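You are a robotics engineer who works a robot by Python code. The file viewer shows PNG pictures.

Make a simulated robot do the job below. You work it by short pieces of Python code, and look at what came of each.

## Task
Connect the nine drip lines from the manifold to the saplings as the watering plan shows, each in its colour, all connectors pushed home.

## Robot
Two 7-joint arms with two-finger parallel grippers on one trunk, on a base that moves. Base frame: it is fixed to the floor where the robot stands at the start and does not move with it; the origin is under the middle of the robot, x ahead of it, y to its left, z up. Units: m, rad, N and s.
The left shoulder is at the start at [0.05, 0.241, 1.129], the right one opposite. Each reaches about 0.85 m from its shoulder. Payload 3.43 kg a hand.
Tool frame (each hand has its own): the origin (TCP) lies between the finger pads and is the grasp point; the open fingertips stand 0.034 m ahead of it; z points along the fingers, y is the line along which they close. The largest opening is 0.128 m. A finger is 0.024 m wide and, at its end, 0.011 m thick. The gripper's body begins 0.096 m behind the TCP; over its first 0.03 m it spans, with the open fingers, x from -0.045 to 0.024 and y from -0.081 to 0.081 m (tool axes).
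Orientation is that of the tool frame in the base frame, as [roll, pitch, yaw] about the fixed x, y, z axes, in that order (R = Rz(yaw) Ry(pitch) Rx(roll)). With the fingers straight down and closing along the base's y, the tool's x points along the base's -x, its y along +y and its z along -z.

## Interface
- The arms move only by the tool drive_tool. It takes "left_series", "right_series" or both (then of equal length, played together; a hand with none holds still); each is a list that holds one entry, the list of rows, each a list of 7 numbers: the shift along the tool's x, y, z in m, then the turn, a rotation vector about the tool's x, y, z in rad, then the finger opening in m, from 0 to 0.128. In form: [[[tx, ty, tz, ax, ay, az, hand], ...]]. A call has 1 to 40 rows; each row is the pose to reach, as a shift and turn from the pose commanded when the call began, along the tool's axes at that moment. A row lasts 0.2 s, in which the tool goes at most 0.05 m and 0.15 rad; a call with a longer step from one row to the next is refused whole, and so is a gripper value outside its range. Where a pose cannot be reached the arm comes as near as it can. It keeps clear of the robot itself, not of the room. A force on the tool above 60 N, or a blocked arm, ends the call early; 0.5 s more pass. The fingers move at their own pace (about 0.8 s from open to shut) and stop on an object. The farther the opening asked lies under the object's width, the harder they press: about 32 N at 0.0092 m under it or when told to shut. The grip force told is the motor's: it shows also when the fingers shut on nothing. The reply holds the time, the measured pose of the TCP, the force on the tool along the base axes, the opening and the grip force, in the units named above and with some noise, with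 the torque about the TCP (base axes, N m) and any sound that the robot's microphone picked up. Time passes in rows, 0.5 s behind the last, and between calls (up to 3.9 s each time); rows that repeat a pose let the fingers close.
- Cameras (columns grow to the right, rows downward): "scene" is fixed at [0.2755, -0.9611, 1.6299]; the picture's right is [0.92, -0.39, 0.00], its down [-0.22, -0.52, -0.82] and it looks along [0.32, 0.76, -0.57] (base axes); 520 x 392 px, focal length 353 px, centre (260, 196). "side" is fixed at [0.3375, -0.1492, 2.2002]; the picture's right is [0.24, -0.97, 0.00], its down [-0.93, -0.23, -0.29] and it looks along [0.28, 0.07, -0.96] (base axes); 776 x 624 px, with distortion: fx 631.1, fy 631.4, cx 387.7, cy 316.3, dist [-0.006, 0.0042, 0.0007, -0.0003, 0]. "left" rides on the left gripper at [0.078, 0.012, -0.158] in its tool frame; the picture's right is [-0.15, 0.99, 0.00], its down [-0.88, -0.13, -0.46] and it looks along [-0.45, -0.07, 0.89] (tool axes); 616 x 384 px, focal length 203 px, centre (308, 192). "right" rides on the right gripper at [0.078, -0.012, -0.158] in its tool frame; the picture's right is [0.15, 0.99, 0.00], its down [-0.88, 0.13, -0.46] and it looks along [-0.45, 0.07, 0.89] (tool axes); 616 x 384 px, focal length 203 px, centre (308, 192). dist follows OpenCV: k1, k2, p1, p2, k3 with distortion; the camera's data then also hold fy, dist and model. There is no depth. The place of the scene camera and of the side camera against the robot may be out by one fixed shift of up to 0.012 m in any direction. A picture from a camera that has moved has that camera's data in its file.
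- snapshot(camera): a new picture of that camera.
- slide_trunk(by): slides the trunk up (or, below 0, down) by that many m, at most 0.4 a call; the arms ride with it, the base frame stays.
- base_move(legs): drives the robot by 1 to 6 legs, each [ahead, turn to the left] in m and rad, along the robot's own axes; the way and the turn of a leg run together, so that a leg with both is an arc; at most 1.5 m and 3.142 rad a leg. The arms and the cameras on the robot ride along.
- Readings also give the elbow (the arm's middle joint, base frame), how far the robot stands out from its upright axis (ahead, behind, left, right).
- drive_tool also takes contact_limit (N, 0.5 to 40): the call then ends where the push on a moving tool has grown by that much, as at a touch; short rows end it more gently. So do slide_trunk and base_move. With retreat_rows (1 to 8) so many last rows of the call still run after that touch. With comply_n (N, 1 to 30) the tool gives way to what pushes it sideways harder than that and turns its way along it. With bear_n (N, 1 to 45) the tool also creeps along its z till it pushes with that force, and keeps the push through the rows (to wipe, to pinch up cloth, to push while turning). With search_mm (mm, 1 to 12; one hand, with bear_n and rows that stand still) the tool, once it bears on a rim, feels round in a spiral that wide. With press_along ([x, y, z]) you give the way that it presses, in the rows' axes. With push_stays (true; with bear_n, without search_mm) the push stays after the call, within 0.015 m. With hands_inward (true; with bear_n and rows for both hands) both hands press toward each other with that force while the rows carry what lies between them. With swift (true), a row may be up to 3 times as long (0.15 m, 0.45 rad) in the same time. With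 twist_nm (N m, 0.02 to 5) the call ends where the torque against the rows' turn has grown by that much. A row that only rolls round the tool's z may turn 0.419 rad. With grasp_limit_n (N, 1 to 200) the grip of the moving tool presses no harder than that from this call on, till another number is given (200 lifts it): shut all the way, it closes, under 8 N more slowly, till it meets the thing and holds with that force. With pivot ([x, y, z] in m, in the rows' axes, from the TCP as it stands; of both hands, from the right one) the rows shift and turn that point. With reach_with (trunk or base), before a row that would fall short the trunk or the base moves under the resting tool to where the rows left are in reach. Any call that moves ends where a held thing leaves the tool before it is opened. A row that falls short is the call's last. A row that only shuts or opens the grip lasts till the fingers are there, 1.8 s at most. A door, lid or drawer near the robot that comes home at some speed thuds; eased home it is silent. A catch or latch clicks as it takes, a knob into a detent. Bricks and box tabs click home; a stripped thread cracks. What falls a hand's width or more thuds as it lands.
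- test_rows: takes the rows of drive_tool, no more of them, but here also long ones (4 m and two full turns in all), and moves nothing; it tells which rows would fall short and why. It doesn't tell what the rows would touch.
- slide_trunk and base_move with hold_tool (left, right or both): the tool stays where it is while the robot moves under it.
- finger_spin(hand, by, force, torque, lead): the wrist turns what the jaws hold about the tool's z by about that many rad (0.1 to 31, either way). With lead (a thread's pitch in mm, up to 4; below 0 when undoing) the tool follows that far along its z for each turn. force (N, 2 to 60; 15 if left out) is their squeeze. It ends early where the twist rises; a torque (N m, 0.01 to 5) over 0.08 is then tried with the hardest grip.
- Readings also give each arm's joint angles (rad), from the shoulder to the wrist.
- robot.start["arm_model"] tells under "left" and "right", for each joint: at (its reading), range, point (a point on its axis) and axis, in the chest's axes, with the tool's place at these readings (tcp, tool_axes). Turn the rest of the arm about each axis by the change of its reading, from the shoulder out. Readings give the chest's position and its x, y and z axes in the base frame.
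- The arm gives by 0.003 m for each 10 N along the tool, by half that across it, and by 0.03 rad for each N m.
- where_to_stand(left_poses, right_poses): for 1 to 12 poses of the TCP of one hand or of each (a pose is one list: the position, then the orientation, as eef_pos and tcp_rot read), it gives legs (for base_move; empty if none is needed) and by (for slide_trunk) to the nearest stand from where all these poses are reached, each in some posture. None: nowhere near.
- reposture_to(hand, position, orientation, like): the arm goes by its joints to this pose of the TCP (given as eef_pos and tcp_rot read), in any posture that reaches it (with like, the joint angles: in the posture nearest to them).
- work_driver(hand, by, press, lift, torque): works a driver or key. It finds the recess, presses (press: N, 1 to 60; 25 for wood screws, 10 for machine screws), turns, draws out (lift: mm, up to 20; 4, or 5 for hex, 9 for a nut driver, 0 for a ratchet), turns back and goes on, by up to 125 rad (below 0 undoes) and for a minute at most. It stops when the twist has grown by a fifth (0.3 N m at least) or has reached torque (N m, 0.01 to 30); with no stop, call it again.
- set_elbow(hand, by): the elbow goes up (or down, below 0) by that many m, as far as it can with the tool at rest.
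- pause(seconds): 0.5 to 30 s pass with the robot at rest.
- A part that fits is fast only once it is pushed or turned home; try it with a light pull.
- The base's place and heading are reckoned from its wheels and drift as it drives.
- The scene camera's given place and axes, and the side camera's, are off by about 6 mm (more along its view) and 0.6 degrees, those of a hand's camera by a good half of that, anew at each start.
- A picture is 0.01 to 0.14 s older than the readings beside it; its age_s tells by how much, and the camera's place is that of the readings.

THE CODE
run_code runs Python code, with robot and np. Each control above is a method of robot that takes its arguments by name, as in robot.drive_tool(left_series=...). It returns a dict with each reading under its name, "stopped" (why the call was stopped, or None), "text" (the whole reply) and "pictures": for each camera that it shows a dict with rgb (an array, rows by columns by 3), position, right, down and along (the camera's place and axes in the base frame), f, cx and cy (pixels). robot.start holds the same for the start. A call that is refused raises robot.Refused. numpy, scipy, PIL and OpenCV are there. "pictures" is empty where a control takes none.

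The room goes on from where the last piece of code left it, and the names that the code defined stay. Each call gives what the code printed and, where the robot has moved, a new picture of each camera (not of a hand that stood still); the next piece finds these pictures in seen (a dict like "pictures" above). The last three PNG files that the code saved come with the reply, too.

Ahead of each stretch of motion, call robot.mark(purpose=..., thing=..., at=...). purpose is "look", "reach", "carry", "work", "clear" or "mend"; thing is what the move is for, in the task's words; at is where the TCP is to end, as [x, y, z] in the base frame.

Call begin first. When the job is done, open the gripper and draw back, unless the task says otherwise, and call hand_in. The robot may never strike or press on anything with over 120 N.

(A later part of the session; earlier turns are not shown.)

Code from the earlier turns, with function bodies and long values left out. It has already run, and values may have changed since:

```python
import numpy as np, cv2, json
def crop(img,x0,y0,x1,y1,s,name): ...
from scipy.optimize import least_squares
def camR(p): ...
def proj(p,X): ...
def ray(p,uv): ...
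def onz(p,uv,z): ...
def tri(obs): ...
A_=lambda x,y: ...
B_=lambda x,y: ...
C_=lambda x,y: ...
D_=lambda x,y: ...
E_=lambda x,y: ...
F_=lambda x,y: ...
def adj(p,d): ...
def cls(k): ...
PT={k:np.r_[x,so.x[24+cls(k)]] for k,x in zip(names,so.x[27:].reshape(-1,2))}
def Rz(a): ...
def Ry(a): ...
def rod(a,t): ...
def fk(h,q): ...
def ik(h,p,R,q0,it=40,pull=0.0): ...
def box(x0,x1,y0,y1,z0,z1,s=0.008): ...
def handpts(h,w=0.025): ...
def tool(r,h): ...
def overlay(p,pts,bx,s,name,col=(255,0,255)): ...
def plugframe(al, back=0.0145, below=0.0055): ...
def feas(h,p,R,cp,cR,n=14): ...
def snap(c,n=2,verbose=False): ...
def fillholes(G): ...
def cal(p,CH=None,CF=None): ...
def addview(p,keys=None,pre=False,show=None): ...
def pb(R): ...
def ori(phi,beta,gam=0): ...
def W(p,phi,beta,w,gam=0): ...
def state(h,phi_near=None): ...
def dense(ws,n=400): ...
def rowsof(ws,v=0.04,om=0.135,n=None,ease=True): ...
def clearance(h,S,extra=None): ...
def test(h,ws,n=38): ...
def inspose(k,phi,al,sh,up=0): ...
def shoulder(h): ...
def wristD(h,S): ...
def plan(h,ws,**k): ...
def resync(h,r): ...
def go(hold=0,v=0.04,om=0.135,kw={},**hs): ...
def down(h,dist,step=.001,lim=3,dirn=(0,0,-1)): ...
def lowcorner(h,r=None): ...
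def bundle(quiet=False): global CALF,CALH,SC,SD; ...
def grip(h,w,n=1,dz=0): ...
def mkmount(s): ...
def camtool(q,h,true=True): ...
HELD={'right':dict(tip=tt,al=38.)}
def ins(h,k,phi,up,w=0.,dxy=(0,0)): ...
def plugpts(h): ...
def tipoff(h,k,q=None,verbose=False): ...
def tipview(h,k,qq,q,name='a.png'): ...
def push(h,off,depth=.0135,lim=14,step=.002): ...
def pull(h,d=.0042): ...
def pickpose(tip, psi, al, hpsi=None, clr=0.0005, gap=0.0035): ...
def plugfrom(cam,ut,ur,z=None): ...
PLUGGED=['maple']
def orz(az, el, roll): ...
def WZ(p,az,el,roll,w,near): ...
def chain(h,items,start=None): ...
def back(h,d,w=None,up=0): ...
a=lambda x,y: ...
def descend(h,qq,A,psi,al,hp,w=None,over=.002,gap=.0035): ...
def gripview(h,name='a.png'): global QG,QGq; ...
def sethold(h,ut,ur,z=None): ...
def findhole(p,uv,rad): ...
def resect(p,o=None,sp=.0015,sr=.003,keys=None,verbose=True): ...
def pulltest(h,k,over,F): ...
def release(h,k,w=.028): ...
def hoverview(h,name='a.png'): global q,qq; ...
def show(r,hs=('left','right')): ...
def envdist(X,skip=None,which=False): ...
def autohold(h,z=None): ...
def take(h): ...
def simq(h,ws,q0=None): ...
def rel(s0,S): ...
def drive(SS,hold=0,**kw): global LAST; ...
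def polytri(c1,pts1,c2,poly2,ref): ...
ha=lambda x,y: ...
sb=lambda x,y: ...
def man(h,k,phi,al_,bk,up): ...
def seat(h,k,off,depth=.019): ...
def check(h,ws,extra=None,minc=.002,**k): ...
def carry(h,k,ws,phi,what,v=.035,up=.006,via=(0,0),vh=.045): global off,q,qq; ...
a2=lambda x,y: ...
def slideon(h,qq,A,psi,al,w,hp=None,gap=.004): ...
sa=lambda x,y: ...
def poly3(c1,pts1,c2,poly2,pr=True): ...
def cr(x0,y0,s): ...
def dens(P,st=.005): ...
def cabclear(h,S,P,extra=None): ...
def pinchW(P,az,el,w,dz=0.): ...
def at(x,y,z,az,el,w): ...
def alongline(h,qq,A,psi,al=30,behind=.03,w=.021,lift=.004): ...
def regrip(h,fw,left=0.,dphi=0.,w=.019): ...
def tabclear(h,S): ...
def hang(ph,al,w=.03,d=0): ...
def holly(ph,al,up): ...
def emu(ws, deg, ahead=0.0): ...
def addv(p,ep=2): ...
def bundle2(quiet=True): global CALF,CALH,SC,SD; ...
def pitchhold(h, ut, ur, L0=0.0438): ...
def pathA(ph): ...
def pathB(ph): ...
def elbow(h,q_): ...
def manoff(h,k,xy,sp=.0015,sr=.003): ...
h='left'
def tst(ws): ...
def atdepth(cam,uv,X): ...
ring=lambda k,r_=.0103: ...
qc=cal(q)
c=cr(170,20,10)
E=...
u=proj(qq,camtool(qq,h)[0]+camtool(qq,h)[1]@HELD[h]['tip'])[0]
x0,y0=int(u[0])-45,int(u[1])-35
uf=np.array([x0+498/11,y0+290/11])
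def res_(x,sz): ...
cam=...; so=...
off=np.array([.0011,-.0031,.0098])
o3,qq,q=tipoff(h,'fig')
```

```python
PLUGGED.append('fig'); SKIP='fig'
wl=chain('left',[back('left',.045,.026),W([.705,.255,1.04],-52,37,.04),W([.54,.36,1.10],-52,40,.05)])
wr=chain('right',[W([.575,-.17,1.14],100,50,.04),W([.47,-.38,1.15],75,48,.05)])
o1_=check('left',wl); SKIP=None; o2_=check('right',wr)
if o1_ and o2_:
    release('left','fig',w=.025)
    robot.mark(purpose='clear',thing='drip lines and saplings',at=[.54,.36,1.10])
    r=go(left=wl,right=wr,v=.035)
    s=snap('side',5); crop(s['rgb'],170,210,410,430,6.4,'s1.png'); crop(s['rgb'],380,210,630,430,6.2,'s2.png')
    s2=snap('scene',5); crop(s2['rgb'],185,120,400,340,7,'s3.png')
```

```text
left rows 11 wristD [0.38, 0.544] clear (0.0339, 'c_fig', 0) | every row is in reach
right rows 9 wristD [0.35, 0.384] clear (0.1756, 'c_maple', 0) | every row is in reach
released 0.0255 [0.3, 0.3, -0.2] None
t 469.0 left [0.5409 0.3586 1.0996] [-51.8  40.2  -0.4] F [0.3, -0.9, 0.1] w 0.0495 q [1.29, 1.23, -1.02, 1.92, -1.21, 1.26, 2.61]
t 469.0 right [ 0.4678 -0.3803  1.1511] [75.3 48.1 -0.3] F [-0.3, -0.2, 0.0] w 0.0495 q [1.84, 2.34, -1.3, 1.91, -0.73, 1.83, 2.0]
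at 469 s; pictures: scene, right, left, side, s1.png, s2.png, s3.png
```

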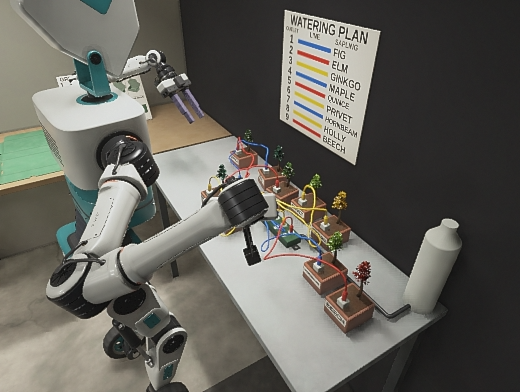

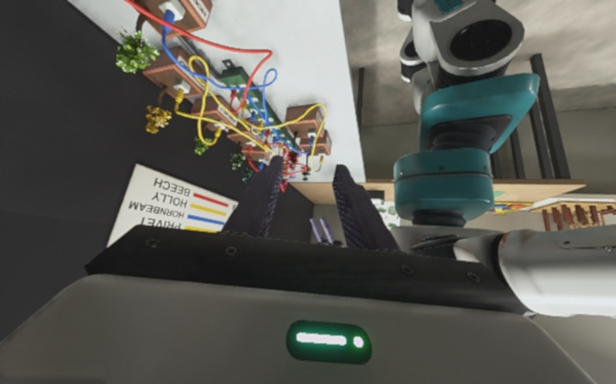

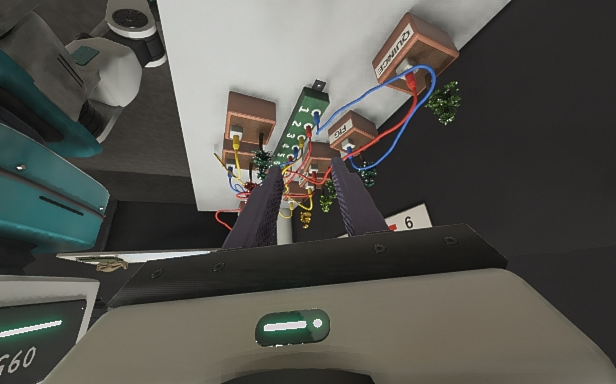

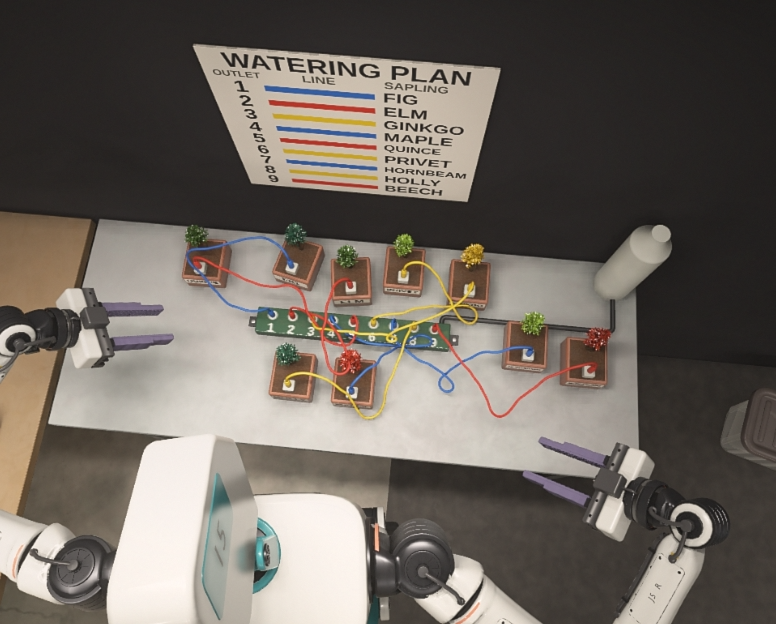

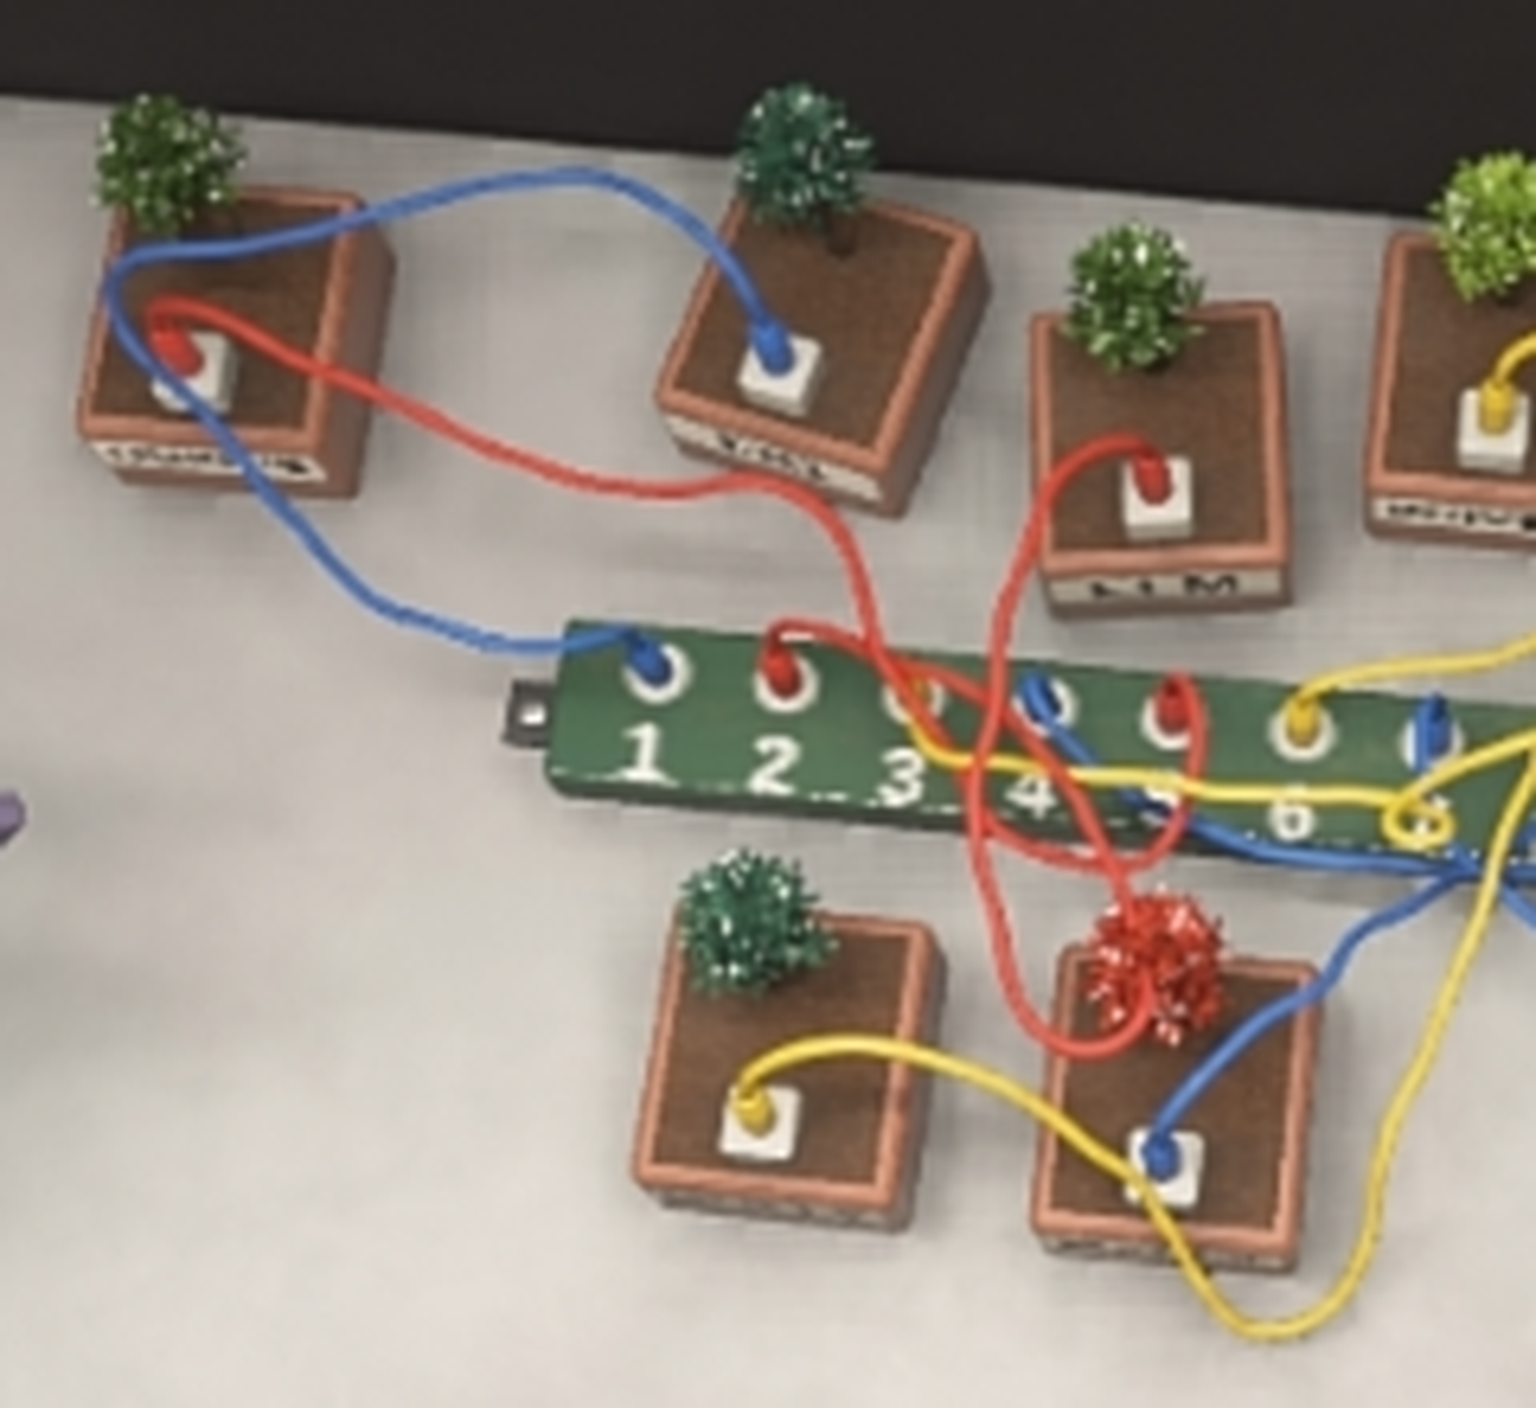

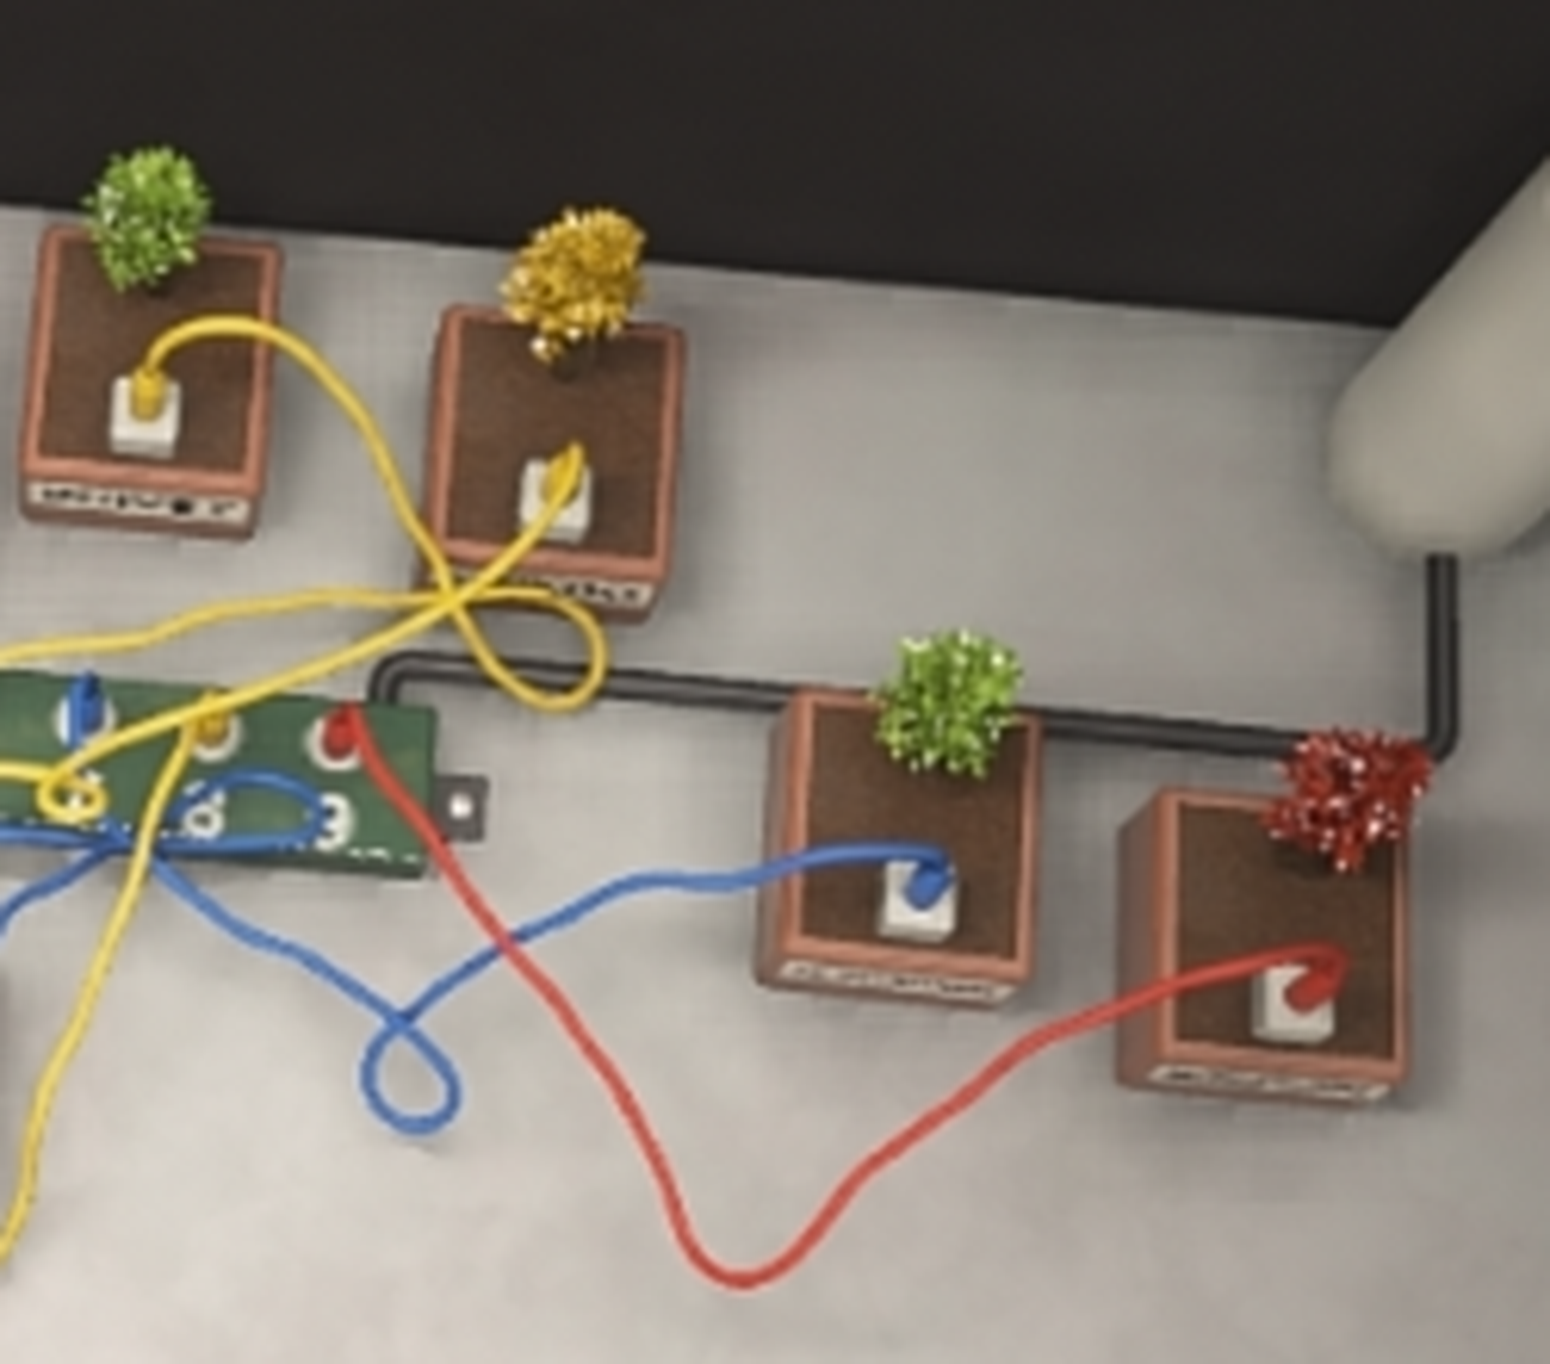

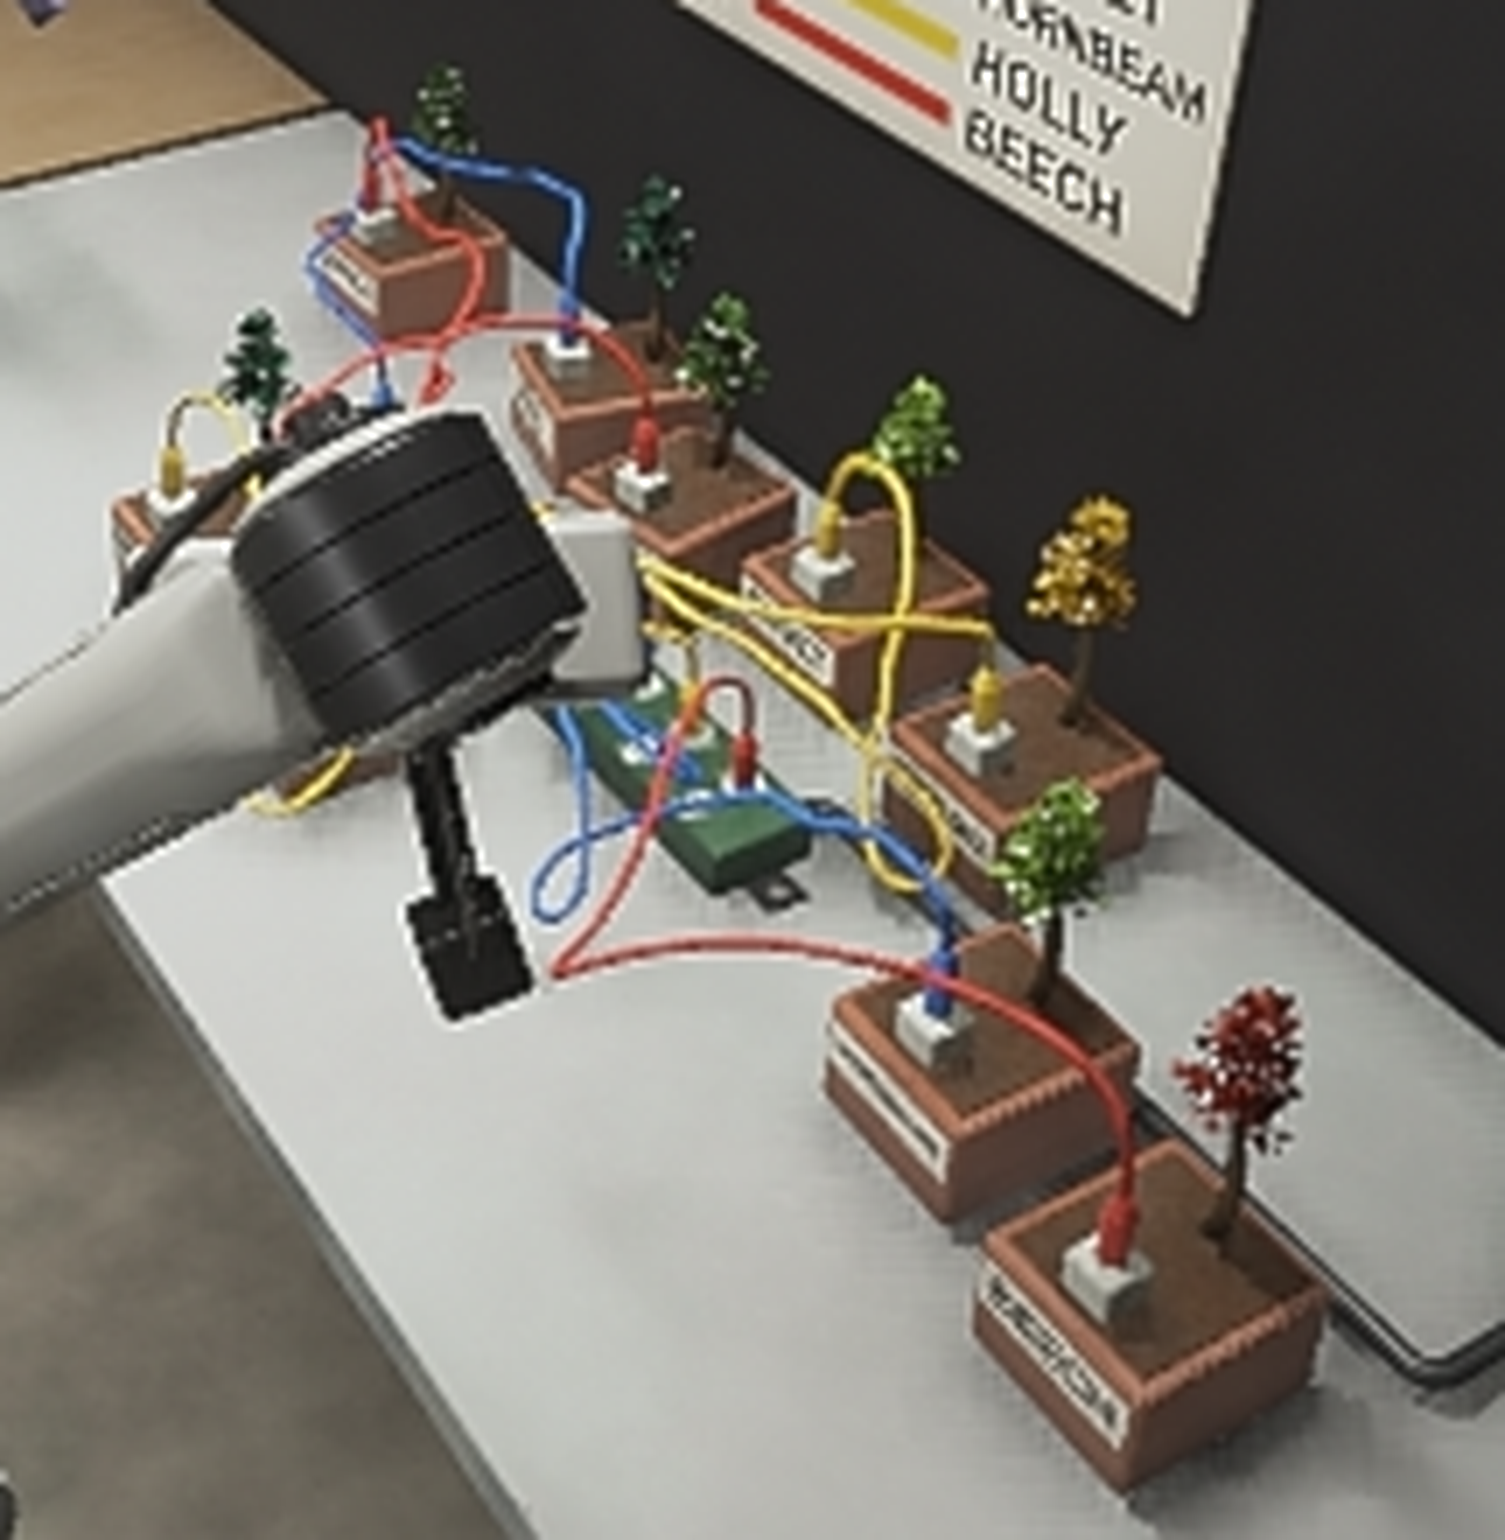

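```python
ql=snap('left',5); crop(ql['rgb'],210,40,450,200,6.4,'left.png')
qr=snap('right',5); crop(qr['rgb'],130,0,345,170,7,'right.png')
a0=robot.start['pictures']['side']['rgb'].astype(float); a1=snap('side',4)['rgb'].astype(float)
bl=((a0+a1)/2).astype(np.uint8); crop(bl,160,205,690,430,2.9,'s1.png')
print(len(PLUGGED),PLUGGED)
```

```text
18 ['maple', 'o4', 'o6', 'privet', 'o7', 'hornbeam', 'o8', 'o9', 'beech', 'holly', 'o1', 'o3', 'o5', 'ginkgo', 'o2', 'elm', 'quince', 'fig']
at 469 s; pictures: left.png, right.png, s1.png
```

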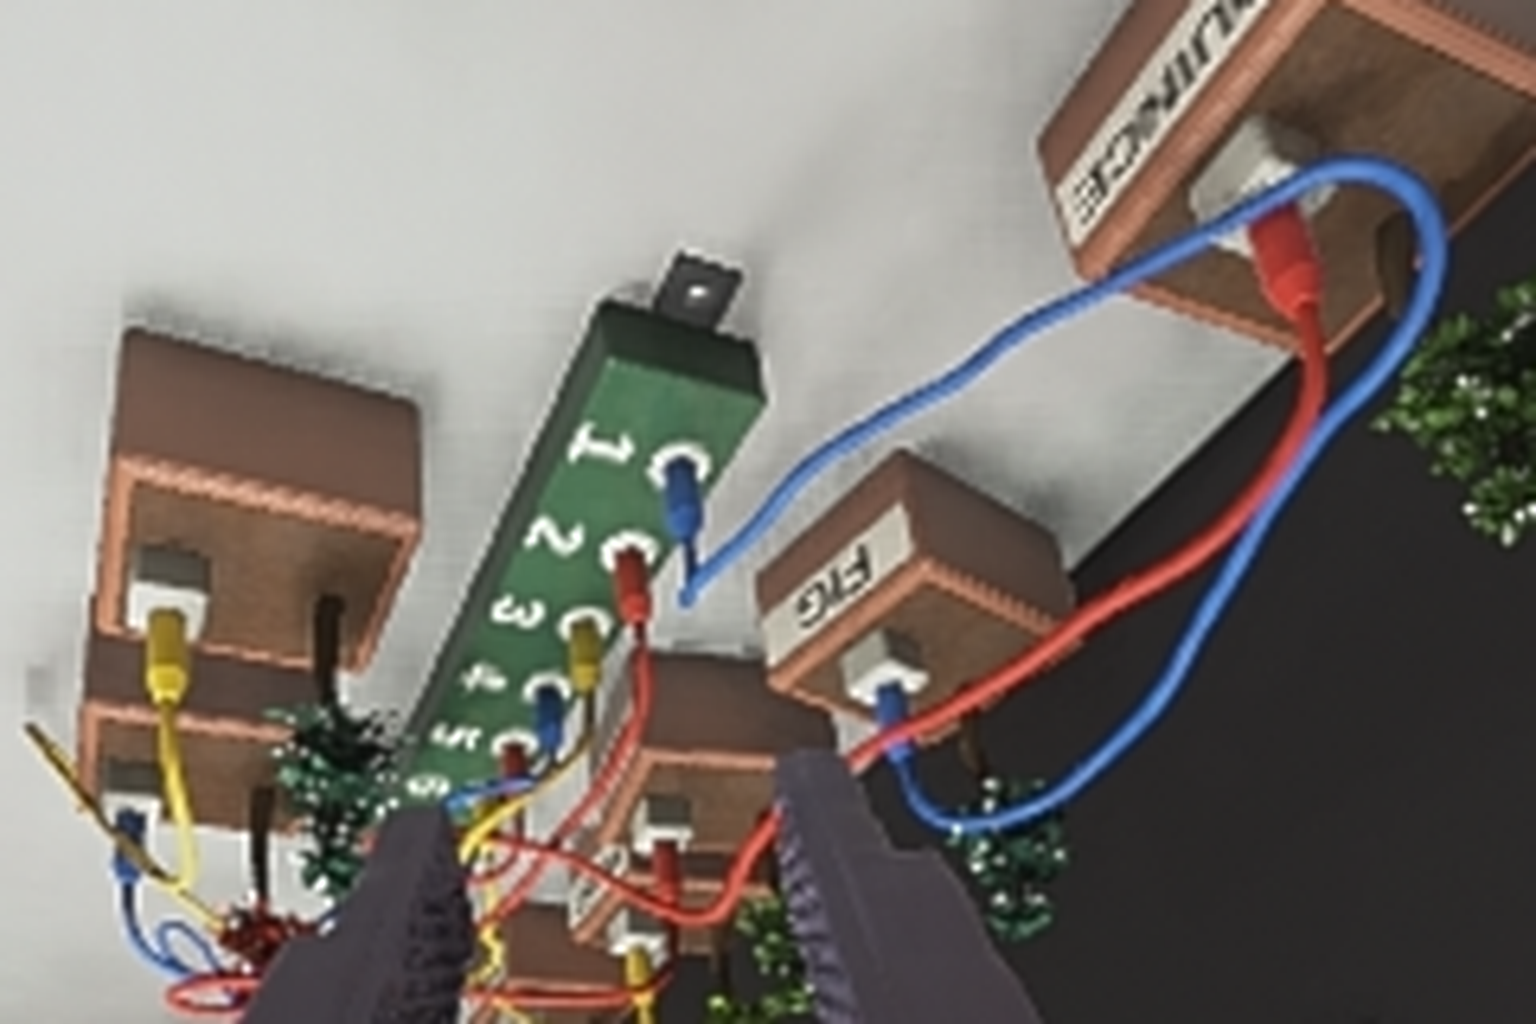

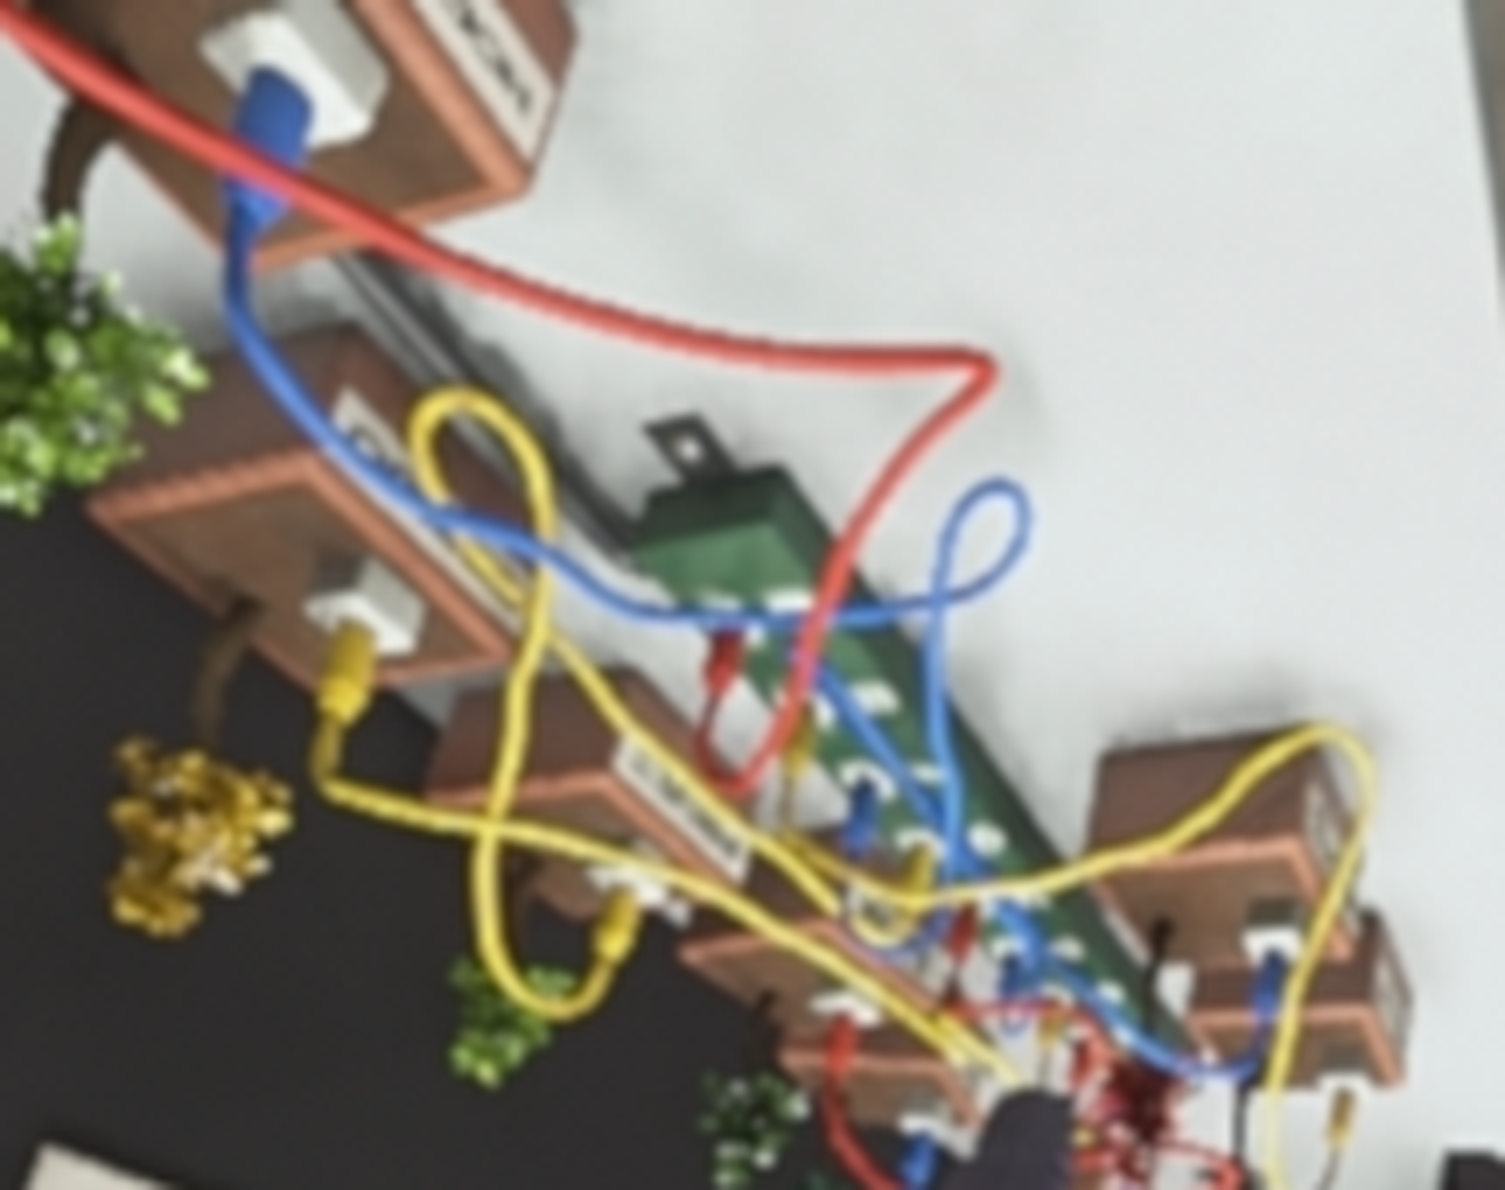

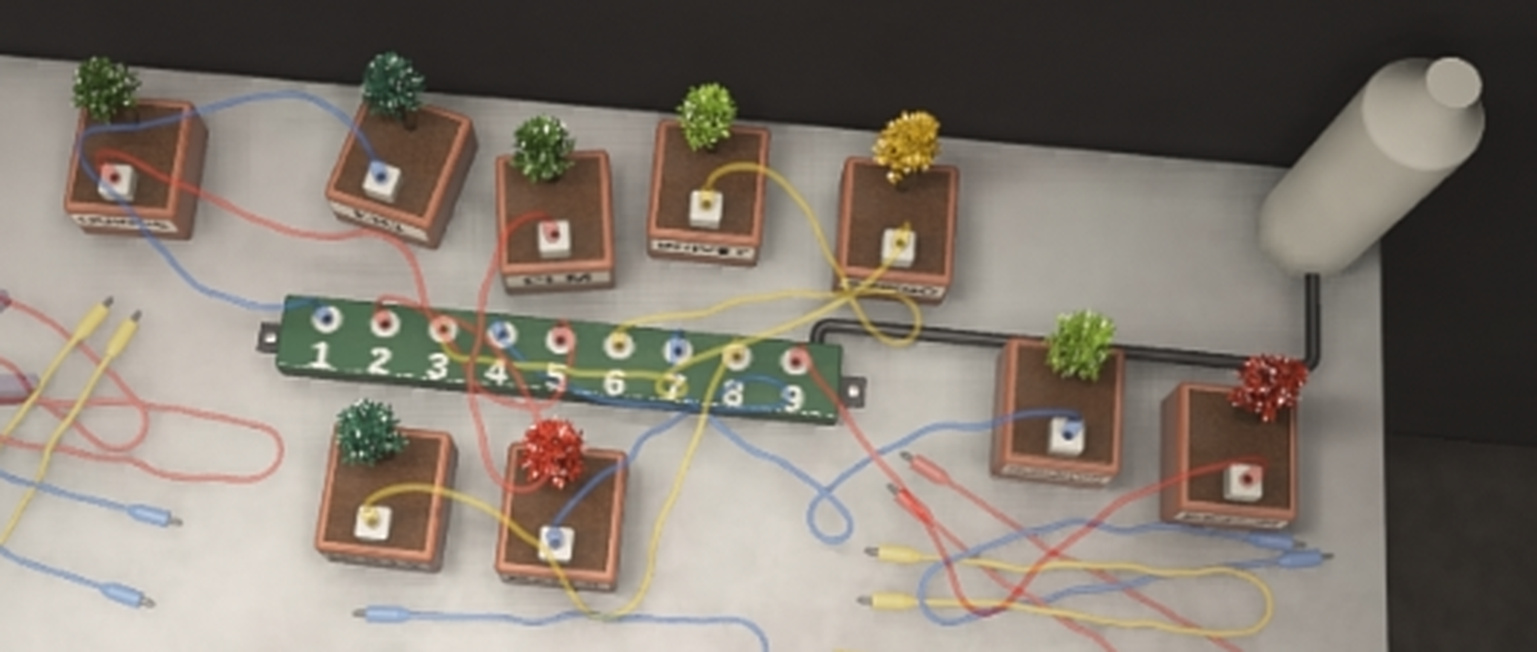

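Request:
hand_in()

```text
Handed in.
```

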